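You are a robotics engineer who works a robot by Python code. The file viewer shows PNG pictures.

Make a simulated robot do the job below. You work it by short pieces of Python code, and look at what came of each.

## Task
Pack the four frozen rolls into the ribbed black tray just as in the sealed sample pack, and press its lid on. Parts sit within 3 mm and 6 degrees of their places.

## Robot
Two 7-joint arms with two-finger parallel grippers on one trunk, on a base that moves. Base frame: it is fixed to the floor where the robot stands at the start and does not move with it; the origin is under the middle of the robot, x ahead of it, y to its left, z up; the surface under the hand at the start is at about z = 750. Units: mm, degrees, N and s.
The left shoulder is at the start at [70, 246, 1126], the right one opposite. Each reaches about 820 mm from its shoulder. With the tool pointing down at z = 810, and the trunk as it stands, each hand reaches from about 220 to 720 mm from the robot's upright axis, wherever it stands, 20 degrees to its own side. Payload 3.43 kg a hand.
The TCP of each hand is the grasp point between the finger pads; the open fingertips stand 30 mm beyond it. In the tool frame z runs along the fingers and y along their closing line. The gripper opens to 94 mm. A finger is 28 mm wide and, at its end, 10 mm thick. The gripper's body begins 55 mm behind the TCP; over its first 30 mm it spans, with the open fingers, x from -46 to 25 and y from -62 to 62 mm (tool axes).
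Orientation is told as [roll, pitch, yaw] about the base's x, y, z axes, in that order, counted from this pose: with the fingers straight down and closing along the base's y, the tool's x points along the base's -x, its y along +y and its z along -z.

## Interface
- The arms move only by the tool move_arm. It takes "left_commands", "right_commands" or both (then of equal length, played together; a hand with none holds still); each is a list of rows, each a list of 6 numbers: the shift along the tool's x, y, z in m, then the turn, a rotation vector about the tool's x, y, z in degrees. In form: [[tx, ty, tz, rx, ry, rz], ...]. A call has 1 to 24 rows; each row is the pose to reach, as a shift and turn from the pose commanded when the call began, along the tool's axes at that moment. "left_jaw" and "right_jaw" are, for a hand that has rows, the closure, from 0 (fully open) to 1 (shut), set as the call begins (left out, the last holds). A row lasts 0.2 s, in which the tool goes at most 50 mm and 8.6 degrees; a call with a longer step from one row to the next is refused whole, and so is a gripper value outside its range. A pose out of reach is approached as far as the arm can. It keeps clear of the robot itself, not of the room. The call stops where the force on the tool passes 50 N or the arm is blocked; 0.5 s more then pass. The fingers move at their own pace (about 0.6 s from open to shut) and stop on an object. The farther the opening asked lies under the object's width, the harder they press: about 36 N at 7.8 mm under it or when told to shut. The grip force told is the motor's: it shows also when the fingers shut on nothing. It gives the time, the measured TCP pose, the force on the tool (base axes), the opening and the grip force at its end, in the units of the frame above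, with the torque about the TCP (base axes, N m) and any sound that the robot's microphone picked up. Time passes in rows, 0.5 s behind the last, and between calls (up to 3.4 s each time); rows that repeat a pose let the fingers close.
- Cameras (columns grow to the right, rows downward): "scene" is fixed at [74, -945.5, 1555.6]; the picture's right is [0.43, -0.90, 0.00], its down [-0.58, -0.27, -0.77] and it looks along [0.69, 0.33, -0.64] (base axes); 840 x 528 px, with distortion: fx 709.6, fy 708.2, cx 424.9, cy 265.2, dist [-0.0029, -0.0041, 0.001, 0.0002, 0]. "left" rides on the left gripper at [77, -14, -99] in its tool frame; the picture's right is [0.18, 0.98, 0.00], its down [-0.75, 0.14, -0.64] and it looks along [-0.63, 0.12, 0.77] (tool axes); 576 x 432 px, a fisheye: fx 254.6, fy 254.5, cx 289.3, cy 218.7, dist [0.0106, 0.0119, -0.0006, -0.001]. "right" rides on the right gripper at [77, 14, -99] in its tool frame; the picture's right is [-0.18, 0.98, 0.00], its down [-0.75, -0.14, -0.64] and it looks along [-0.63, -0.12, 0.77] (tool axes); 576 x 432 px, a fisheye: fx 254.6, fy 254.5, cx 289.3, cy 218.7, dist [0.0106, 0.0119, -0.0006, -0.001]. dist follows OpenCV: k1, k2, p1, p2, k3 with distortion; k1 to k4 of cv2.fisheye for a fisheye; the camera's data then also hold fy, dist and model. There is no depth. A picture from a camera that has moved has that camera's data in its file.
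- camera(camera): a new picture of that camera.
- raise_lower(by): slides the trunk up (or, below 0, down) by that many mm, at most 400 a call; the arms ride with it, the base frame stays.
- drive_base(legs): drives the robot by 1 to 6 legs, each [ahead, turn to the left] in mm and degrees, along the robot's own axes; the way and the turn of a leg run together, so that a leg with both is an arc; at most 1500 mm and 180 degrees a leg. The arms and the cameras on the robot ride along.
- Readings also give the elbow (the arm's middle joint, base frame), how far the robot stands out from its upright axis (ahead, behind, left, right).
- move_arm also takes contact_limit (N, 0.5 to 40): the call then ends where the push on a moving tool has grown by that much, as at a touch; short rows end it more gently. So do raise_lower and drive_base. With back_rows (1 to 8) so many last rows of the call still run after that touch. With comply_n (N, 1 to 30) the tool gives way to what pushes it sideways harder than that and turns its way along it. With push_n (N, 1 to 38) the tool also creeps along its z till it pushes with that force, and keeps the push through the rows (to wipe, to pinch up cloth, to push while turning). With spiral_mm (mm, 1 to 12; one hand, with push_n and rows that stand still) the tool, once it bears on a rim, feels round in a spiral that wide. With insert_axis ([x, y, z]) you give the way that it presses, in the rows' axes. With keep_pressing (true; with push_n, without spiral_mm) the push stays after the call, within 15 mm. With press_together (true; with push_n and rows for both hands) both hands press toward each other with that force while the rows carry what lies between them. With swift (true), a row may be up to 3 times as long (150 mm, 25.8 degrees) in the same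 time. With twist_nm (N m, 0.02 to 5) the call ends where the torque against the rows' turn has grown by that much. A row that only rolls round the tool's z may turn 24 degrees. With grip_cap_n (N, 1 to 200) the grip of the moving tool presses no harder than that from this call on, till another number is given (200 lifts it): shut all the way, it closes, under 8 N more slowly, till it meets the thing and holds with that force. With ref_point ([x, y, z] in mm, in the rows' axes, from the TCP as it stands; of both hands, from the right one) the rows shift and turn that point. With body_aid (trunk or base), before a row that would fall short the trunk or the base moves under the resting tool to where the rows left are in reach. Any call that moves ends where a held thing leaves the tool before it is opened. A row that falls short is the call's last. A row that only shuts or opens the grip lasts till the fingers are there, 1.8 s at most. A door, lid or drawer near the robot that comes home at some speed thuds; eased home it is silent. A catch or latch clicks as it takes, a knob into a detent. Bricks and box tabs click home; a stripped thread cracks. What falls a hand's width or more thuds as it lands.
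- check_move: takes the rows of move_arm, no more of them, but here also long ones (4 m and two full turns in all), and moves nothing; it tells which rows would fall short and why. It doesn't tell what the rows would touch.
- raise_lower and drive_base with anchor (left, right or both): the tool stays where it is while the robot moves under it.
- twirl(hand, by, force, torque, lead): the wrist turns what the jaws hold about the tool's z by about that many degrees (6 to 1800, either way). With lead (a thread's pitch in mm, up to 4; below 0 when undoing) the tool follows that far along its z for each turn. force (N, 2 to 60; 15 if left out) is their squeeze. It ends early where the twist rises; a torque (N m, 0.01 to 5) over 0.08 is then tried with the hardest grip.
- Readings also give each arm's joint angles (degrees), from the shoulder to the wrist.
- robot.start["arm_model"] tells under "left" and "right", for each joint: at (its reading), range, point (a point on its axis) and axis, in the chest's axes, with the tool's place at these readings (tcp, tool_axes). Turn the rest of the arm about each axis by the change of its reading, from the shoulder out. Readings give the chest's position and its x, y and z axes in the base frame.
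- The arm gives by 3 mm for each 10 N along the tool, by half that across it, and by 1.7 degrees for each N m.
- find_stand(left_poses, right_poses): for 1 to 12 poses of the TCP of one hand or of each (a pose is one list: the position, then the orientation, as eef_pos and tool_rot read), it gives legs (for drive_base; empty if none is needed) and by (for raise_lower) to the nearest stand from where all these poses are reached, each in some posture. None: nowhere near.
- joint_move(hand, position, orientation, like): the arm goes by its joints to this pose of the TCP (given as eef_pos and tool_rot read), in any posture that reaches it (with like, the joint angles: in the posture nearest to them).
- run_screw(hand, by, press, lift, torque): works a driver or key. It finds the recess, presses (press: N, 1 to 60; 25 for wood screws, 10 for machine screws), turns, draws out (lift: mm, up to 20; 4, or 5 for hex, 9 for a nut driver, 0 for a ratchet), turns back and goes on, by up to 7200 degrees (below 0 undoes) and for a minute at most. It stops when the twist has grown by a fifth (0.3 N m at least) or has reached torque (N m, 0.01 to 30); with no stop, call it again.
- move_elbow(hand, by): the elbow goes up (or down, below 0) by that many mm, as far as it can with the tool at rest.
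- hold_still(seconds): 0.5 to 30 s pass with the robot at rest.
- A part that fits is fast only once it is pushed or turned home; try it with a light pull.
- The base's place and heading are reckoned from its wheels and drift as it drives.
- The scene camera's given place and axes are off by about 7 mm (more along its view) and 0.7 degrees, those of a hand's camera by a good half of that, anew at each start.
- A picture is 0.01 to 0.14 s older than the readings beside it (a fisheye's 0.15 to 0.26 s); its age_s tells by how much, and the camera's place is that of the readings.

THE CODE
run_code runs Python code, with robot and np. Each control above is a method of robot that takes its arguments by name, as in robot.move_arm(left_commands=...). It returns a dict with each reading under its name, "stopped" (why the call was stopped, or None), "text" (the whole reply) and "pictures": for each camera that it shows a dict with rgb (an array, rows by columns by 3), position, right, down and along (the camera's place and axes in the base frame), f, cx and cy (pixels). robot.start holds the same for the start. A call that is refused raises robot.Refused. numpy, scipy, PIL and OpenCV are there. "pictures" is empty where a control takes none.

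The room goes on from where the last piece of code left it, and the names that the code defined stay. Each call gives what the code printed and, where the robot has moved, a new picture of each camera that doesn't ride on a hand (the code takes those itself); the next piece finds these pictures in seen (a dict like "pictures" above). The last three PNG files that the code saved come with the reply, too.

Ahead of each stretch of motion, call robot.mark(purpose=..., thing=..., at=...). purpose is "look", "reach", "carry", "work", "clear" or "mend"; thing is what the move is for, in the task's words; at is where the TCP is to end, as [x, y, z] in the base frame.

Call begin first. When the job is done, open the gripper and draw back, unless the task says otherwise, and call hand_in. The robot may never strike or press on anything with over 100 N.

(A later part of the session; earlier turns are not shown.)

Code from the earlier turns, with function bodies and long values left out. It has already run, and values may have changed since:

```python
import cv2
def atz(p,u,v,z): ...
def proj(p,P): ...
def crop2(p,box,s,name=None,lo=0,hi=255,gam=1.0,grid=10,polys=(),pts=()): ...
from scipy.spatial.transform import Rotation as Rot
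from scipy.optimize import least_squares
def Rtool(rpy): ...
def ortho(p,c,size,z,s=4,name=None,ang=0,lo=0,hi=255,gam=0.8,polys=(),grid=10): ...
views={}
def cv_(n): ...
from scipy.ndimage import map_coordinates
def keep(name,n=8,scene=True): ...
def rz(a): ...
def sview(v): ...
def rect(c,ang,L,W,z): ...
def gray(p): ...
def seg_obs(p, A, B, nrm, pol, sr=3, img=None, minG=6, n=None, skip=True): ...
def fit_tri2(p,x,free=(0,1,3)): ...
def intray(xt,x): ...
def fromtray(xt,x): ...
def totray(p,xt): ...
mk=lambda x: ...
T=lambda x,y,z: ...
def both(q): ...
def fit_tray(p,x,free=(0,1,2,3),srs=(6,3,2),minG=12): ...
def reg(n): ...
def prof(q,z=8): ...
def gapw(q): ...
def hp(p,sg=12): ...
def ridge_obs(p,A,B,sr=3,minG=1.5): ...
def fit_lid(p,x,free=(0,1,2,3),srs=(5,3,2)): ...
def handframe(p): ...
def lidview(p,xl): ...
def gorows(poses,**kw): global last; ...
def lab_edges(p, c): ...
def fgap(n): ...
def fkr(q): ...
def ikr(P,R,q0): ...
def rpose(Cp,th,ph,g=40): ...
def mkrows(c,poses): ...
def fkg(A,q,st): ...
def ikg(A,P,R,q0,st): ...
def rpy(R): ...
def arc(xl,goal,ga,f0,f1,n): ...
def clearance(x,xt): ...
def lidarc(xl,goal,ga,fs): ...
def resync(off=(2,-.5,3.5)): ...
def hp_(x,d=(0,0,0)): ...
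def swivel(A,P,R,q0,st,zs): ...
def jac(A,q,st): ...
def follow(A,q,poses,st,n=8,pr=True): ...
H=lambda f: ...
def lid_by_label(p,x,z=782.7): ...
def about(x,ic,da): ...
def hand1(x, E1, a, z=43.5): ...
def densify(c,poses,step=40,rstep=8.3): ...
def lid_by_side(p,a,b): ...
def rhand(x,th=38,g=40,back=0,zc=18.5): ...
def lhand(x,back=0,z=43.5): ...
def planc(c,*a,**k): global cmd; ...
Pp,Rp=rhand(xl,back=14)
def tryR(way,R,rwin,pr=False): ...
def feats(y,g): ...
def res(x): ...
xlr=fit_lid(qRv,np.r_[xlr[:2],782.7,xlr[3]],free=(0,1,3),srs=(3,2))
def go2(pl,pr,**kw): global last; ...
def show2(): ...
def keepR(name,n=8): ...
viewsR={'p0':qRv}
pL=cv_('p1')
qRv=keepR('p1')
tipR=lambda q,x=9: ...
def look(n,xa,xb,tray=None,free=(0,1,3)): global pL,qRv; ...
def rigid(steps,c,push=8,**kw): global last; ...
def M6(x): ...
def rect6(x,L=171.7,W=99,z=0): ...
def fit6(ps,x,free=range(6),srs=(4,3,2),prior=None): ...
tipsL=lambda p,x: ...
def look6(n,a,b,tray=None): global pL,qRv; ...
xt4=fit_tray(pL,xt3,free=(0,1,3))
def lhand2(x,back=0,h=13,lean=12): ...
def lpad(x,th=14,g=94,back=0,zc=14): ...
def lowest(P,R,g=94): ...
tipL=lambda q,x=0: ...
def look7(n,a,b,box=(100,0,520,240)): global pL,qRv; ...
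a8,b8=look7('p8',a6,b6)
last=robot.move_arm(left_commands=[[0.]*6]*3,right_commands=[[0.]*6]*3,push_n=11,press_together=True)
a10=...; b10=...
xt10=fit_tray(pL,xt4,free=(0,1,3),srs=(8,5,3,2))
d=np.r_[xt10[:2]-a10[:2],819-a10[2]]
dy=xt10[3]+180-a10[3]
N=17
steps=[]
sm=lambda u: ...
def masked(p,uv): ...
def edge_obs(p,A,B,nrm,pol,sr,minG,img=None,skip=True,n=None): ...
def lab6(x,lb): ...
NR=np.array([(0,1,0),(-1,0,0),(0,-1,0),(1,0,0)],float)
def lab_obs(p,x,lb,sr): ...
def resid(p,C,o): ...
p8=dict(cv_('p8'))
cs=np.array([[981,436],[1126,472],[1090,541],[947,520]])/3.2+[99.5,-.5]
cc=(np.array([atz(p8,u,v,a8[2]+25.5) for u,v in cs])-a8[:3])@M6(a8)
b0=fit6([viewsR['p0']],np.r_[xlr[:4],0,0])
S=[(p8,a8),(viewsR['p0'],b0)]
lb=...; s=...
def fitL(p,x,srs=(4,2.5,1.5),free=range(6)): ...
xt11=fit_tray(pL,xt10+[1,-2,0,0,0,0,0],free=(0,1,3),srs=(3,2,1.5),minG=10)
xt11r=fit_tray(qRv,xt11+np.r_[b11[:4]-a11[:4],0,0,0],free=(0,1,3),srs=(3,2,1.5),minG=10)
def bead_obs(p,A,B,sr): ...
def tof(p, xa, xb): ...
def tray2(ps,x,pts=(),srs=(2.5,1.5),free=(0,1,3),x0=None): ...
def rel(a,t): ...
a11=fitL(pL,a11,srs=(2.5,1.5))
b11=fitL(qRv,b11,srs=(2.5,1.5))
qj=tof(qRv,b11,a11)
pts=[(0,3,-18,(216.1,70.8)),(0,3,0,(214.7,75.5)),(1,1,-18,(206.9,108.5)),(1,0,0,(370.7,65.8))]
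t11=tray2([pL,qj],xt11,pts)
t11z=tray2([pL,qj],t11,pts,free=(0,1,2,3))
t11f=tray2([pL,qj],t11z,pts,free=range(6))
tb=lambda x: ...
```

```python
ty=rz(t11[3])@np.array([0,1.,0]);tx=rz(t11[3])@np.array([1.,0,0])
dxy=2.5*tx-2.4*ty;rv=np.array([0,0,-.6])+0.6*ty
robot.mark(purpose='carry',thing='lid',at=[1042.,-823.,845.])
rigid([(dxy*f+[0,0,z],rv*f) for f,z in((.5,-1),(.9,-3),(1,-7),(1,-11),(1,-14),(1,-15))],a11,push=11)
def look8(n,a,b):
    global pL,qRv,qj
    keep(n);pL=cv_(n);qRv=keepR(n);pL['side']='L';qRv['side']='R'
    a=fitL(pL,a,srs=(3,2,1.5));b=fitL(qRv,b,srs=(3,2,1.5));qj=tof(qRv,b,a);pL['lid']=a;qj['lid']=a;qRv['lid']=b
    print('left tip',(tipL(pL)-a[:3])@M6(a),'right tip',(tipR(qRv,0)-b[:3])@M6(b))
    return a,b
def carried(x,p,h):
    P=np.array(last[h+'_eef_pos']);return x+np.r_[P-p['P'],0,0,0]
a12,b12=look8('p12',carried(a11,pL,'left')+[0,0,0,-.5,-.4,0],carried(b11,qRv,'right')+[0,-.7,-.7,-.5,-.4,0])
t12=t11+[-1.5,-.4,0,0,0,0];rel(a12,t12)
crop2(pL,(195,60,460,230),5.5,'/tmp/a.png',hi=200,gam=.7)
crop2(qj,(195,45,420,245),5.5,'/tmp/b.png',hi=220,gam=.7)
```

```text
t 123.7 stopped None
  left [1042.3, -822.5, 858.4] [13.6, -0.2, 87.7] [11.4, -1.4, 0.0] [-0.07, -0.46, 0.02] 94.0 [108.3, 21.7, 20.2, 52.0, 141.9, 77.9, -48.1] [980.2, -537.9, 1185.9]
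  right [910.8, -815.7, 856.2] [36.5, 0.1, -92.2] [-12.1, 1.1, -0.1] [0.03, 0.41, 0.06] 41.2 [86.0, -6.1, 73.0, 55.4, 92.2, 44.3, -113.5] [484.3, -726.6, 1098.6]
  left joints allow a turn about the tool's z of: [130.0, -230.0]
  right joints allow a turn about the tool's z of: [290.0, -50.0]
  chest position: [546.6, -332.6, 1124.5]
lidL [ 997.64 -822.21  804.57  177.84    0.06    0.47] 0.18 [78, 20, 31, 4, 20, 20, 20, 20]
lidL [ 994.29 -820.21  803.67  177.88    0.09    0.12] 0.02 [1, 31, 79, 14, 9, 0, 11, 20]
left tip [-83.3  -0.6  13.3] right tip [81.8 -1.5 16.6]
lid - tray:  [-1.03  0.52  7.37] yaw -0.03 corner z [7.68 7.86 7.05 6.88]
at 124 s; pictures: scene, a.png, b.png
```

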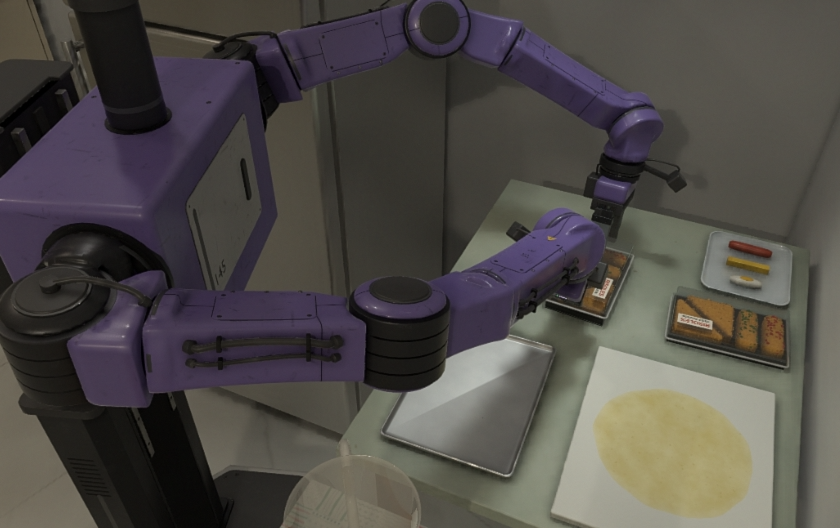

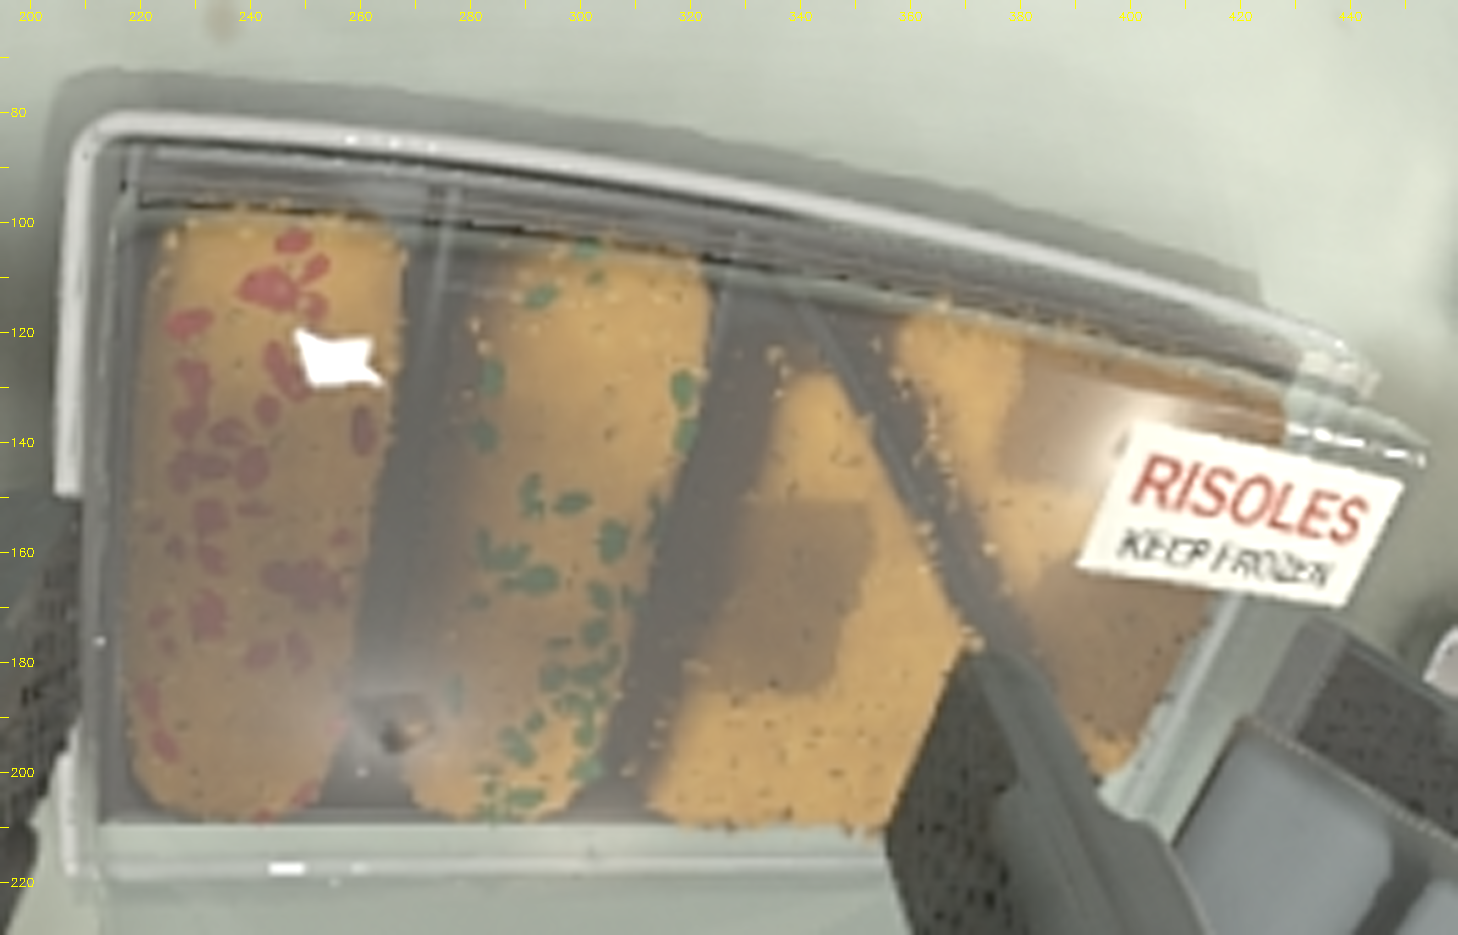

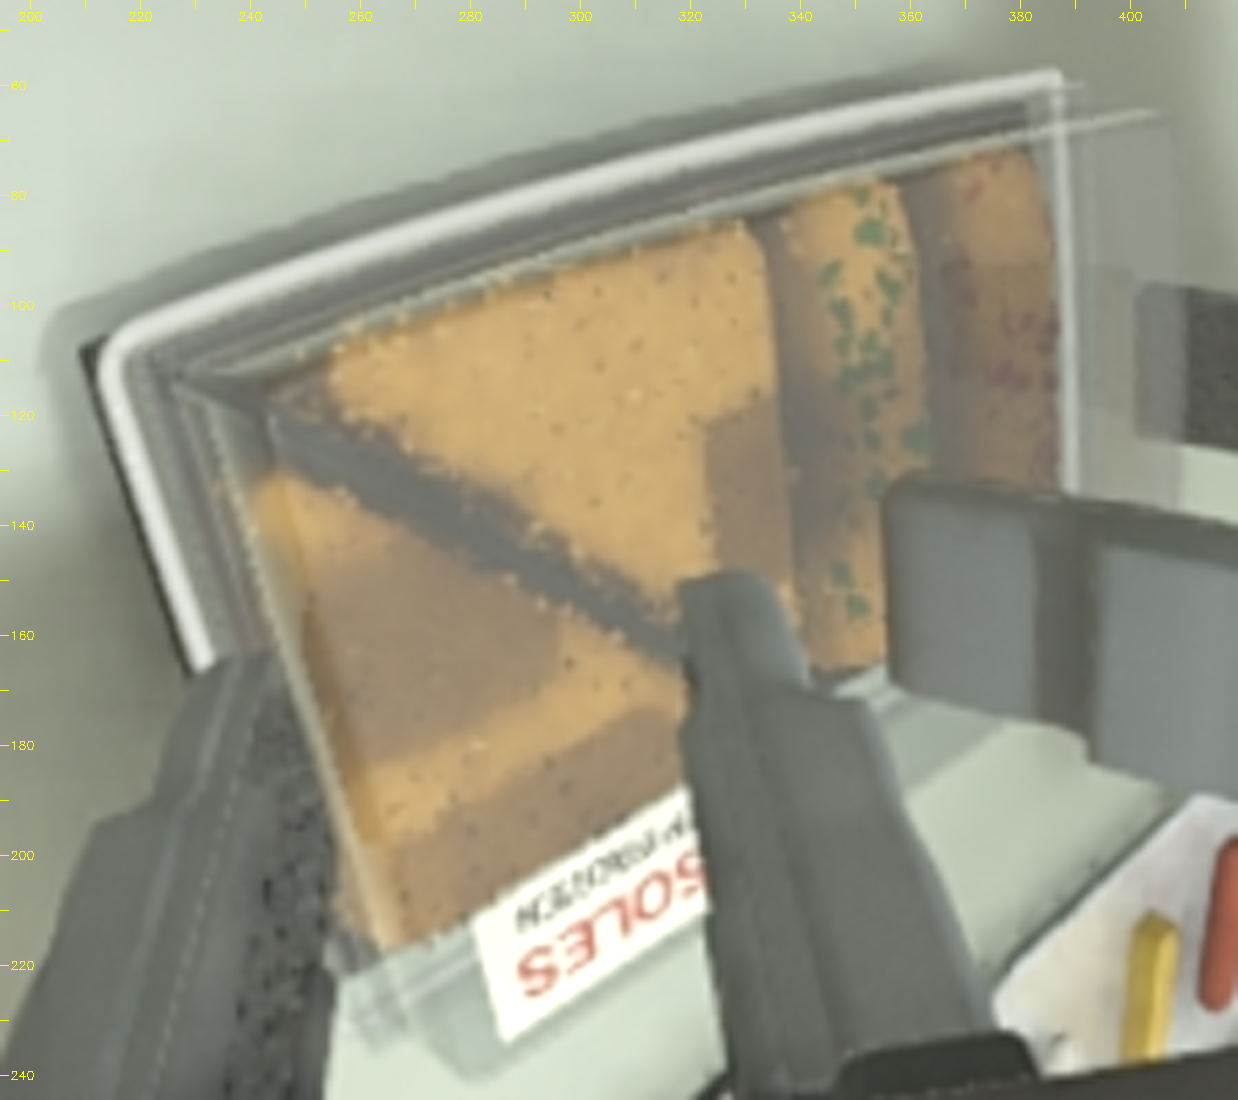

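```python
def bp(p,uv,z,a): 
    P=atz(p,uv[0],uv[1],z);return (P-a[:3])@rz(a[3]-180)
for zr in(796.2,797.2,798.2):
  with np.printoptions(precision=1):
    print(zr,'L',[bp(pL,uv,zr+h,a12)[:2] for uv,h in(((212.7,209.1),0),((431.2,123.5),0),((217.4,85.5),0),((262,209),0),((306,209),0),((250,89.2),0),((380,111),0))])
    print('     R',[bp(qj,uv,zr+h,a12)[:2] for uv,h in(((208.9,108.1),-18),((229,167.5),-18),((381.2,62.9),0),((258,221.6),0),((350,168),0))])
sv=sview(views['p12']['scene']);crop2(sv,(535,230,650,335),9,'/tmp/c.png',hi=200,gam=.8)
ortho(pL,a12[:2],(200,120),797.2,s=7,name='/tmp/a.png',ang=a12[3]-180,hi=200,gam=.7,polys=[rect6(a12,165.7,93)])
ortho(qj,a12[:2],(200,120),797.2,s=7,name='/tmp/b.png',ang=a12[3]-180,hi=220,gam=.7,polys=[rect6(a12,165.7,93)])
```

```text
796.2 L [array([81.2, 47.9]), array([-85.9, -44.9]), array([ 81.4, -45.3]), array([42.2, 48.1]), array([ 4.8, 48.1]), array([ 61.9, -44.3]), array([-31. , -43.7])]
     R [array([-80.2,  45. ]), array([-80.1,  -3. ]), array([88.3, 44.7]), array([-78.2, -48.6]), array([ 29.8, -50.1])]
797.2 L [array([81.2, 47.1]), array([-84.8, -45.1]), array([ 81.4, -45.5]), array([42.4, 47.2]), array([ 5.3, 47.3]), array([ 62. , -44.5]), array([-30.3, -43.9])]
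     R [array([-80.5,  45.2]), array([-80.4,  -2.6]), array([86.9, 44.9]), array([-78.5, -47.8]), array([ 28.8, -49.3])]
798.2 L [array([81.2, 46.2]), array([-83.7, -45.3]), array([ 81.4, -45.7]), array([42.7, 46.4]), array([ 5.8, 46.5]), array([ 62.1, -44.8]), array([-29.6, -44.2])]
     R [array([-80.8,  45.4]), array([-80.7,  -2.1]), array([85.4, 45.1]), array([-78.9, -46.9]), array([ 27.7, -48.4])]
at 124 s; pictures: c.png, a.png, b.png
```

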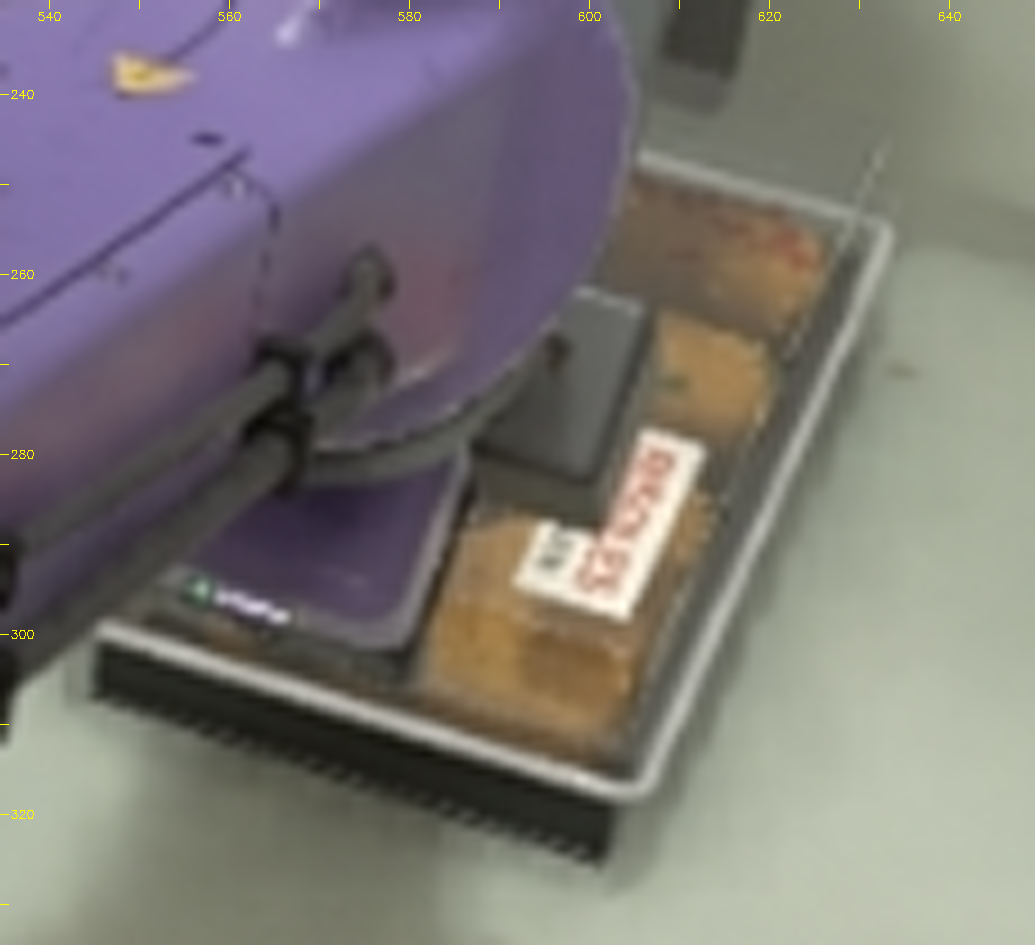

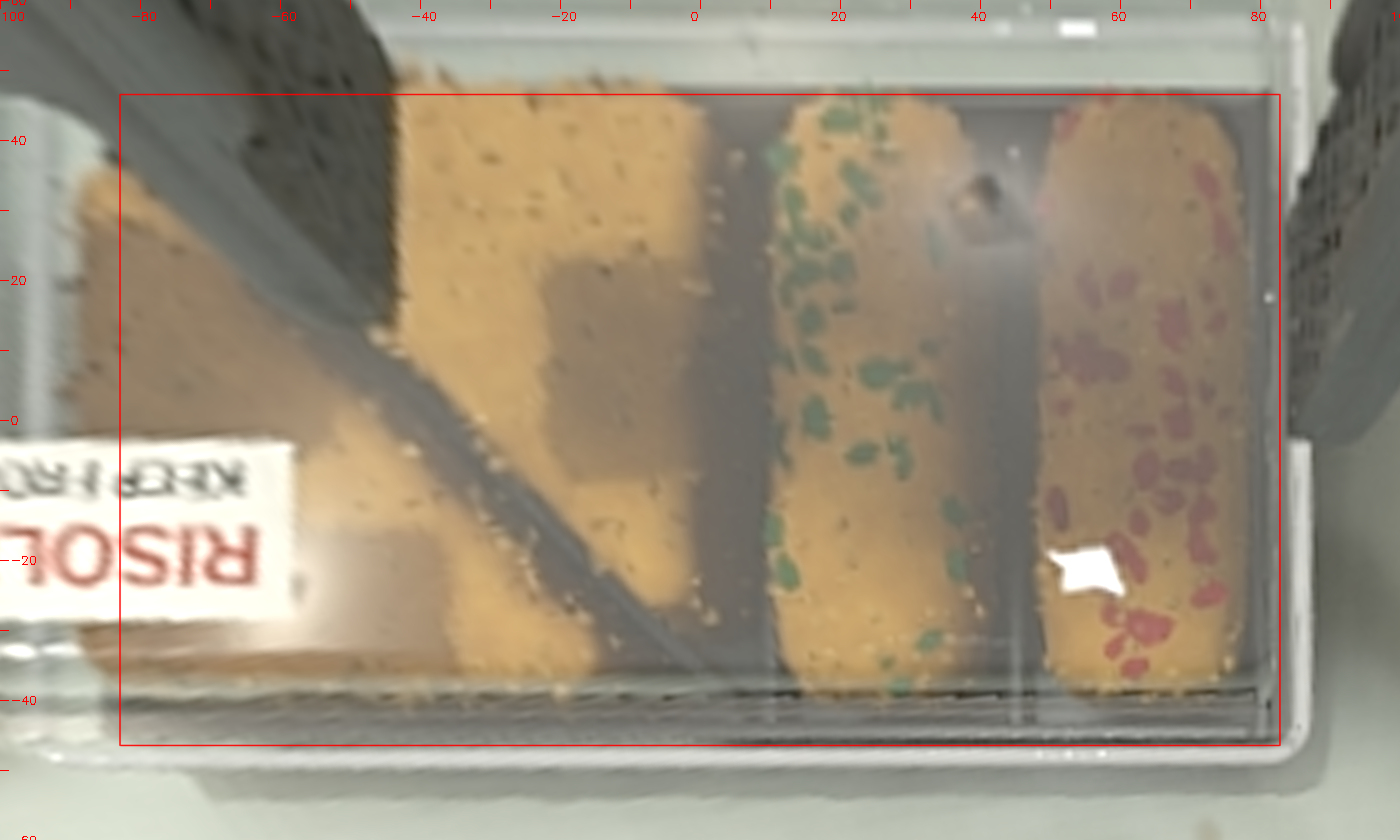

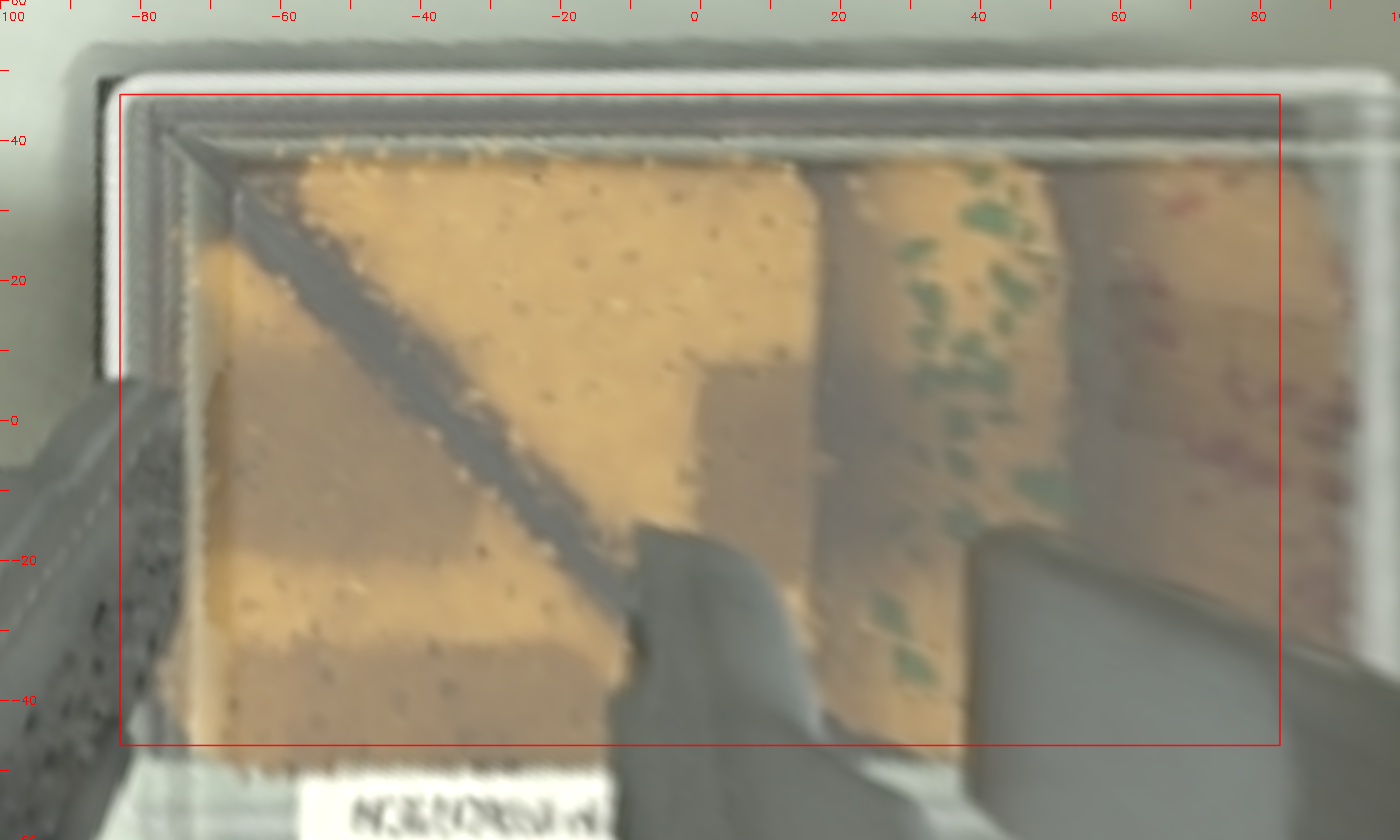

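```python
robot.mark(purpose='carry',thing='lid',at=[1043.,-822.5,845.])
steps=[(0.8*tx+[0,0,-z],0) for z in(1.5,3,4.5,6,7.5,9,10.5,12,13.5,15)]
try: rigid(steps,a12,push=10,contact_limit=3)
except robot.Refused as e: print('refused',e)
a13,b13=look8('p13',carried(a12,pL,'left'),carried(b12,qRv,'right'))
crop2(pL,(195,60,460,230),5.5,'/tmp/a.png',hi=200,gam=.7)
crop2(qj,(195,45,420,245),5.5,'/tmp/b.png',hi=220,gam=.7)
sv=sview(views['p13']['scene']);crop2(sv,(535,230,800,375),5.5,'/tmp/c.png',hi=200,gam=.8)
```

```text
t 126.1 stopped stopped in row 10 (right hand): the force on the tool changed by as much as was asked; the commanded pose now lies on the row's line, as far along as the tool got
  left [1042.8, -822.7, 846.5] [13.2, 0.0, 87.8] [1.1, 0.5, -0.4] [-0.03, -0.02, 0.01] 93.5 [106.9, 21.7, 20.6, 51.2, 141.7, 76.9, -47.8] [981.9, -540.4, 1175.7]
  right [909.1, -814.5, 845.6] [36.4, -0.1, -92.1] [-1.9, 1.1, -0.2] [0.02, 0.04, 0.0] 39.8 [84.8, -6.7, 72.9, 54.0, 92.1, 43.9, -114.3] [484.1, -723.9, 1088.5]
  left joints allow a turn about the tool's z of: [130.0, -220.0]
  right joints allow a turn about the tool's z of: [290.0, -50.0]
  chest position: [546.5, -332.6, 1124.3]
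  stopped in row 10 (right hand): the force on the tool changed by as much as was asked; the commanded pose now lies on the row's line, as far along as the tool got
lidL [ 998.69 -822.47  792.58  178.26   -0.03    1.05] 0.12 [78, 20, 0, 1, 20, 20, 20, 20]
lidL [ 994.54 -818.84  794.2   178.12    1.16   -0.14] 0.03 [0, 0, 79, 14, 9, 0, 11, 20]
left tip [-83.8  -0.3  14.1] right tip [83.5 -1.5 17.1]
at 126 s; pictures: scene, a.png, b.png, c.png
```

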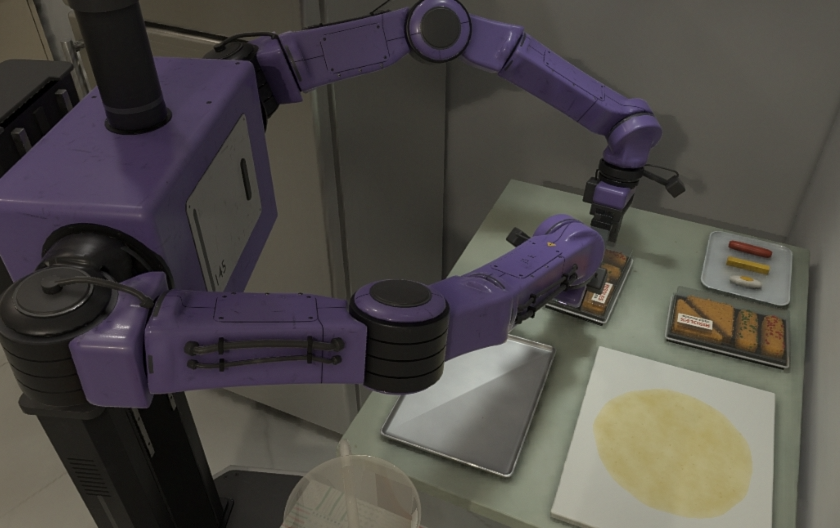

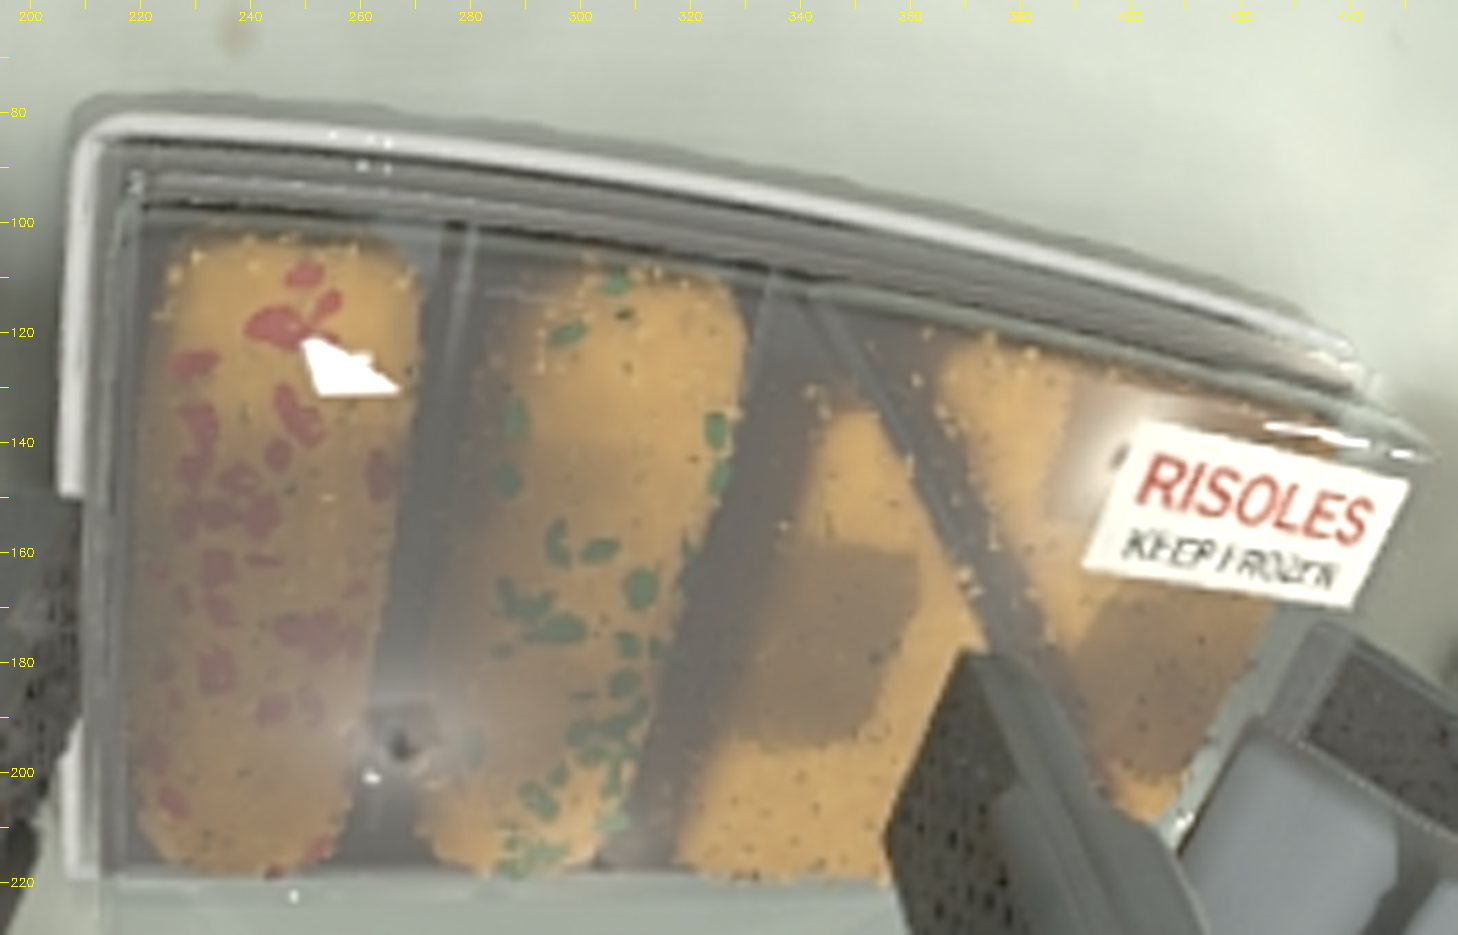

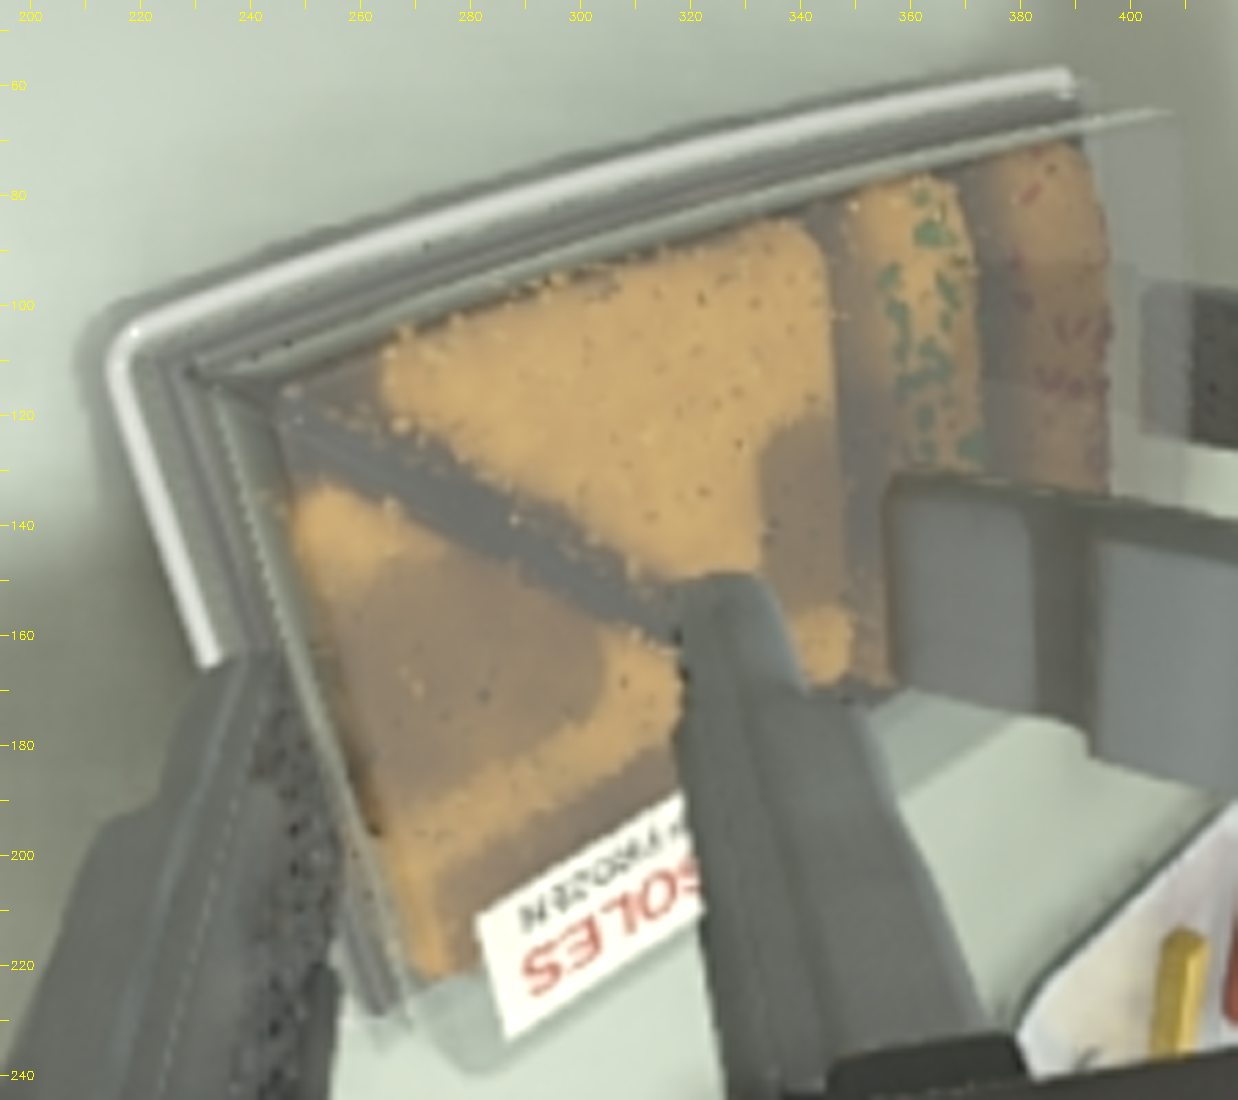

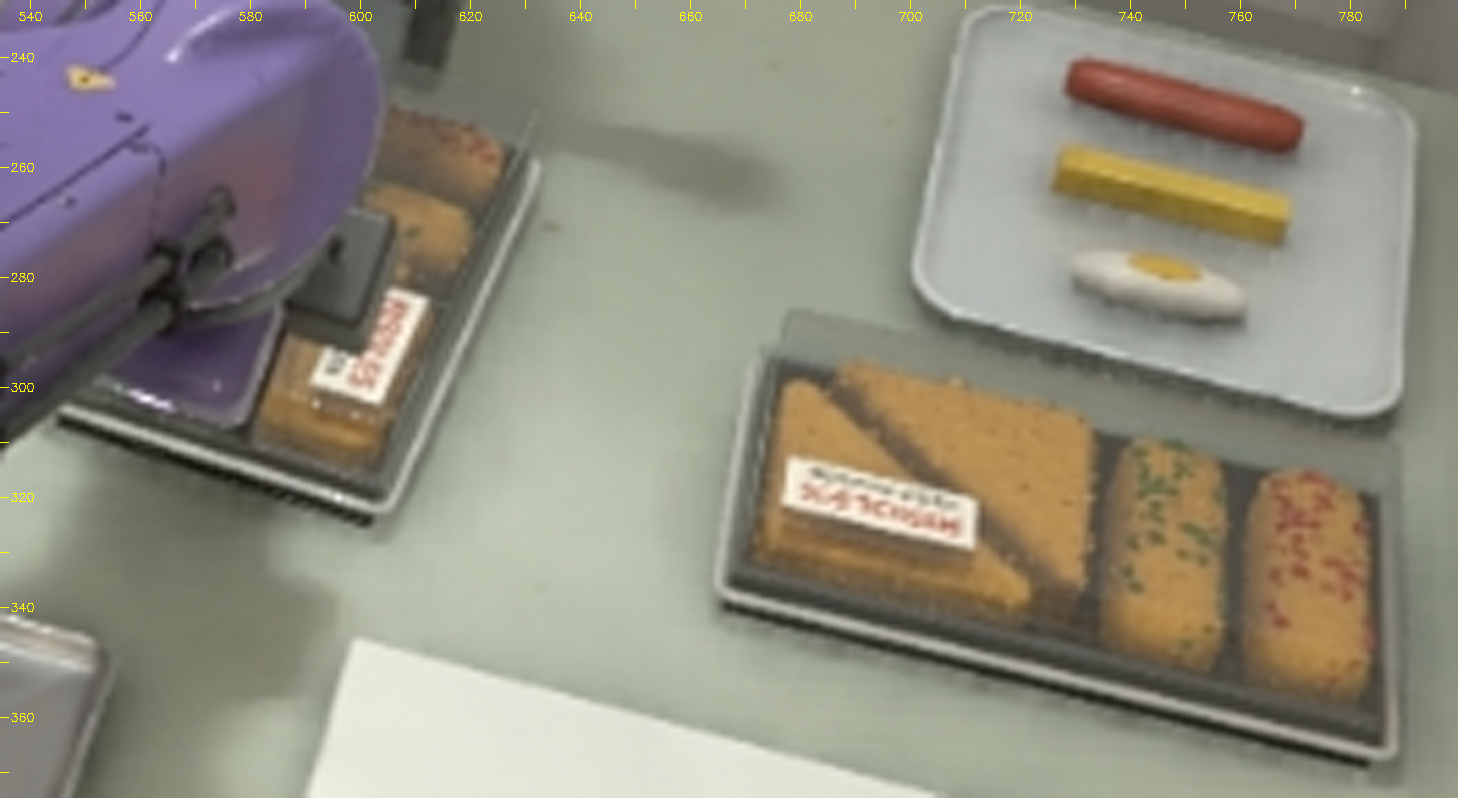

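```python
cmd={'P':np.array(last['left_eef_pos'],float),'R':Rtool(last['left_tool_rot'])};cmdR={'P':np.array(last['right_eef_pos'],float),'R':Rtool(last['right_tool_rot'])}
Rv=Rtool([0,0,88.]);rv_=Rot.from_matrix(cmd['R'].T@Rv).as_rotvec();Lp=cmd['P'].copy();Pend=np.r_[a13[:2],856.]
dx=(Pend-Lp)@tx;dy_=(Pend-Lp)@ty;print(dx,dy_)
tab=[(3,0,0,0),(6,6,0,0),(6,13,.2,0),(3,17,.5,.1),(-8,18,.8,.3),(-22,17,1,.6),(-35,14,1,.8),(dx+2,11,1,1),(dx,Pend[2]-Lp[2],1,1)]
pl_=[(Lp+x*tx+g*dy_*ty+[0,0,z],cmd['R']@Rot.from_rotvec(rv_*f).as_matrix()) for x,z,f,g in tab]
Rq=cmdR['P'].copy();cm1={'P':Rq-10*tx+[0,0,6],'R':cmdR['R']}
rr,pr_=planc(cm1,[Rq-25*tx+[0,0,50],[880,-690,925]],Rp,n=7,rwin=(.2,1));pr_=[(Rq-4*tx,cmdR['R']),(cm1['P'],cmdR['R'])]+pr_
assert len(pr_)==len(pl_)
ck=robot.check_move(left_commands=mkrows(cmd,pl_),right_commands=mkrows(cmdR,pr_))['text'];print(ck);assert 'every row' in ck
robot.mark(purpose='reach',thing='lid',at=list(map(float,Pend)))
go2(pl_,pr_)
keep('p14');pL=cv_('p14');qRv=keepR('p14')
a14=fitL(pL,a13,srs=(5,3,1.5));b14=fitL(qRv,b13,srs=(5,3,1.5),free=(0,1,3))
print((np.array([[0,-52,30],[0,52,30]])@pL['R'].T+pL['P']-a14[:3])@M6(a14))
crop2(pL,(130,40,440,230),4.5,'/tmp/a.png',hi=200,gam=.7,polys=[rect6(a14)])
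crop2(qRv,(220,100,420,270),6,'/tmp/b.png',hi=220,gam=.7)
sv=sview(views['p14']['scene']);crop2(sv,(535,230,800,375),5.5,'/tmp/c.png',hi=200,gam=.8)
```

```text
-44.08810651472195 -1.413277933540943
every row is in reach
t 128.4 stopped None
  left [999.5, -823.2, 857.7] [0.3, -0.3, 87.9] [-0.6, 0.5, 0.6] [0.01, 0.0, -0.02] 93.4 [117.3, 15.0, 16.3, 69.1, 136.3, 61.9, -26.3] [952.5, -544.8, 1229.3]
  right [880.4, -692.7, 926.5] [38.4, 0.3, -101.8] [1.1, -0.7, -0.2] [-0.01, -0.01, 0.02] 39.7 [105.7, -0.8, 68.4, 93.4, 64.9, 43.1, -53.2] [455.7, -733.9, 1191.1]
  left joints allow a turn about the tool's z of: [150.0, -210.0]
  right joints allow a turn about the tool's z of: [290.0, -120.0]
  chest position: [546.5, -332.7, 1124.5]
lidL [ 996.65 -822.99  793.63  178.14   -0.02    1.11] 0.13 [79, 30, 0, 0, 20, 20, 20, 20]
lidL [ 994.75 -815.93  794.2   178.64    1.16   -0.14] 0.12 [0, 0, 79, 43, 16, 0, 11, 20]
[[-54.8   0.5  33.5]
 [ 49.2   0.1  34. ]]
at 128 s; pictures: scene, a.png, b.png, c.png
```

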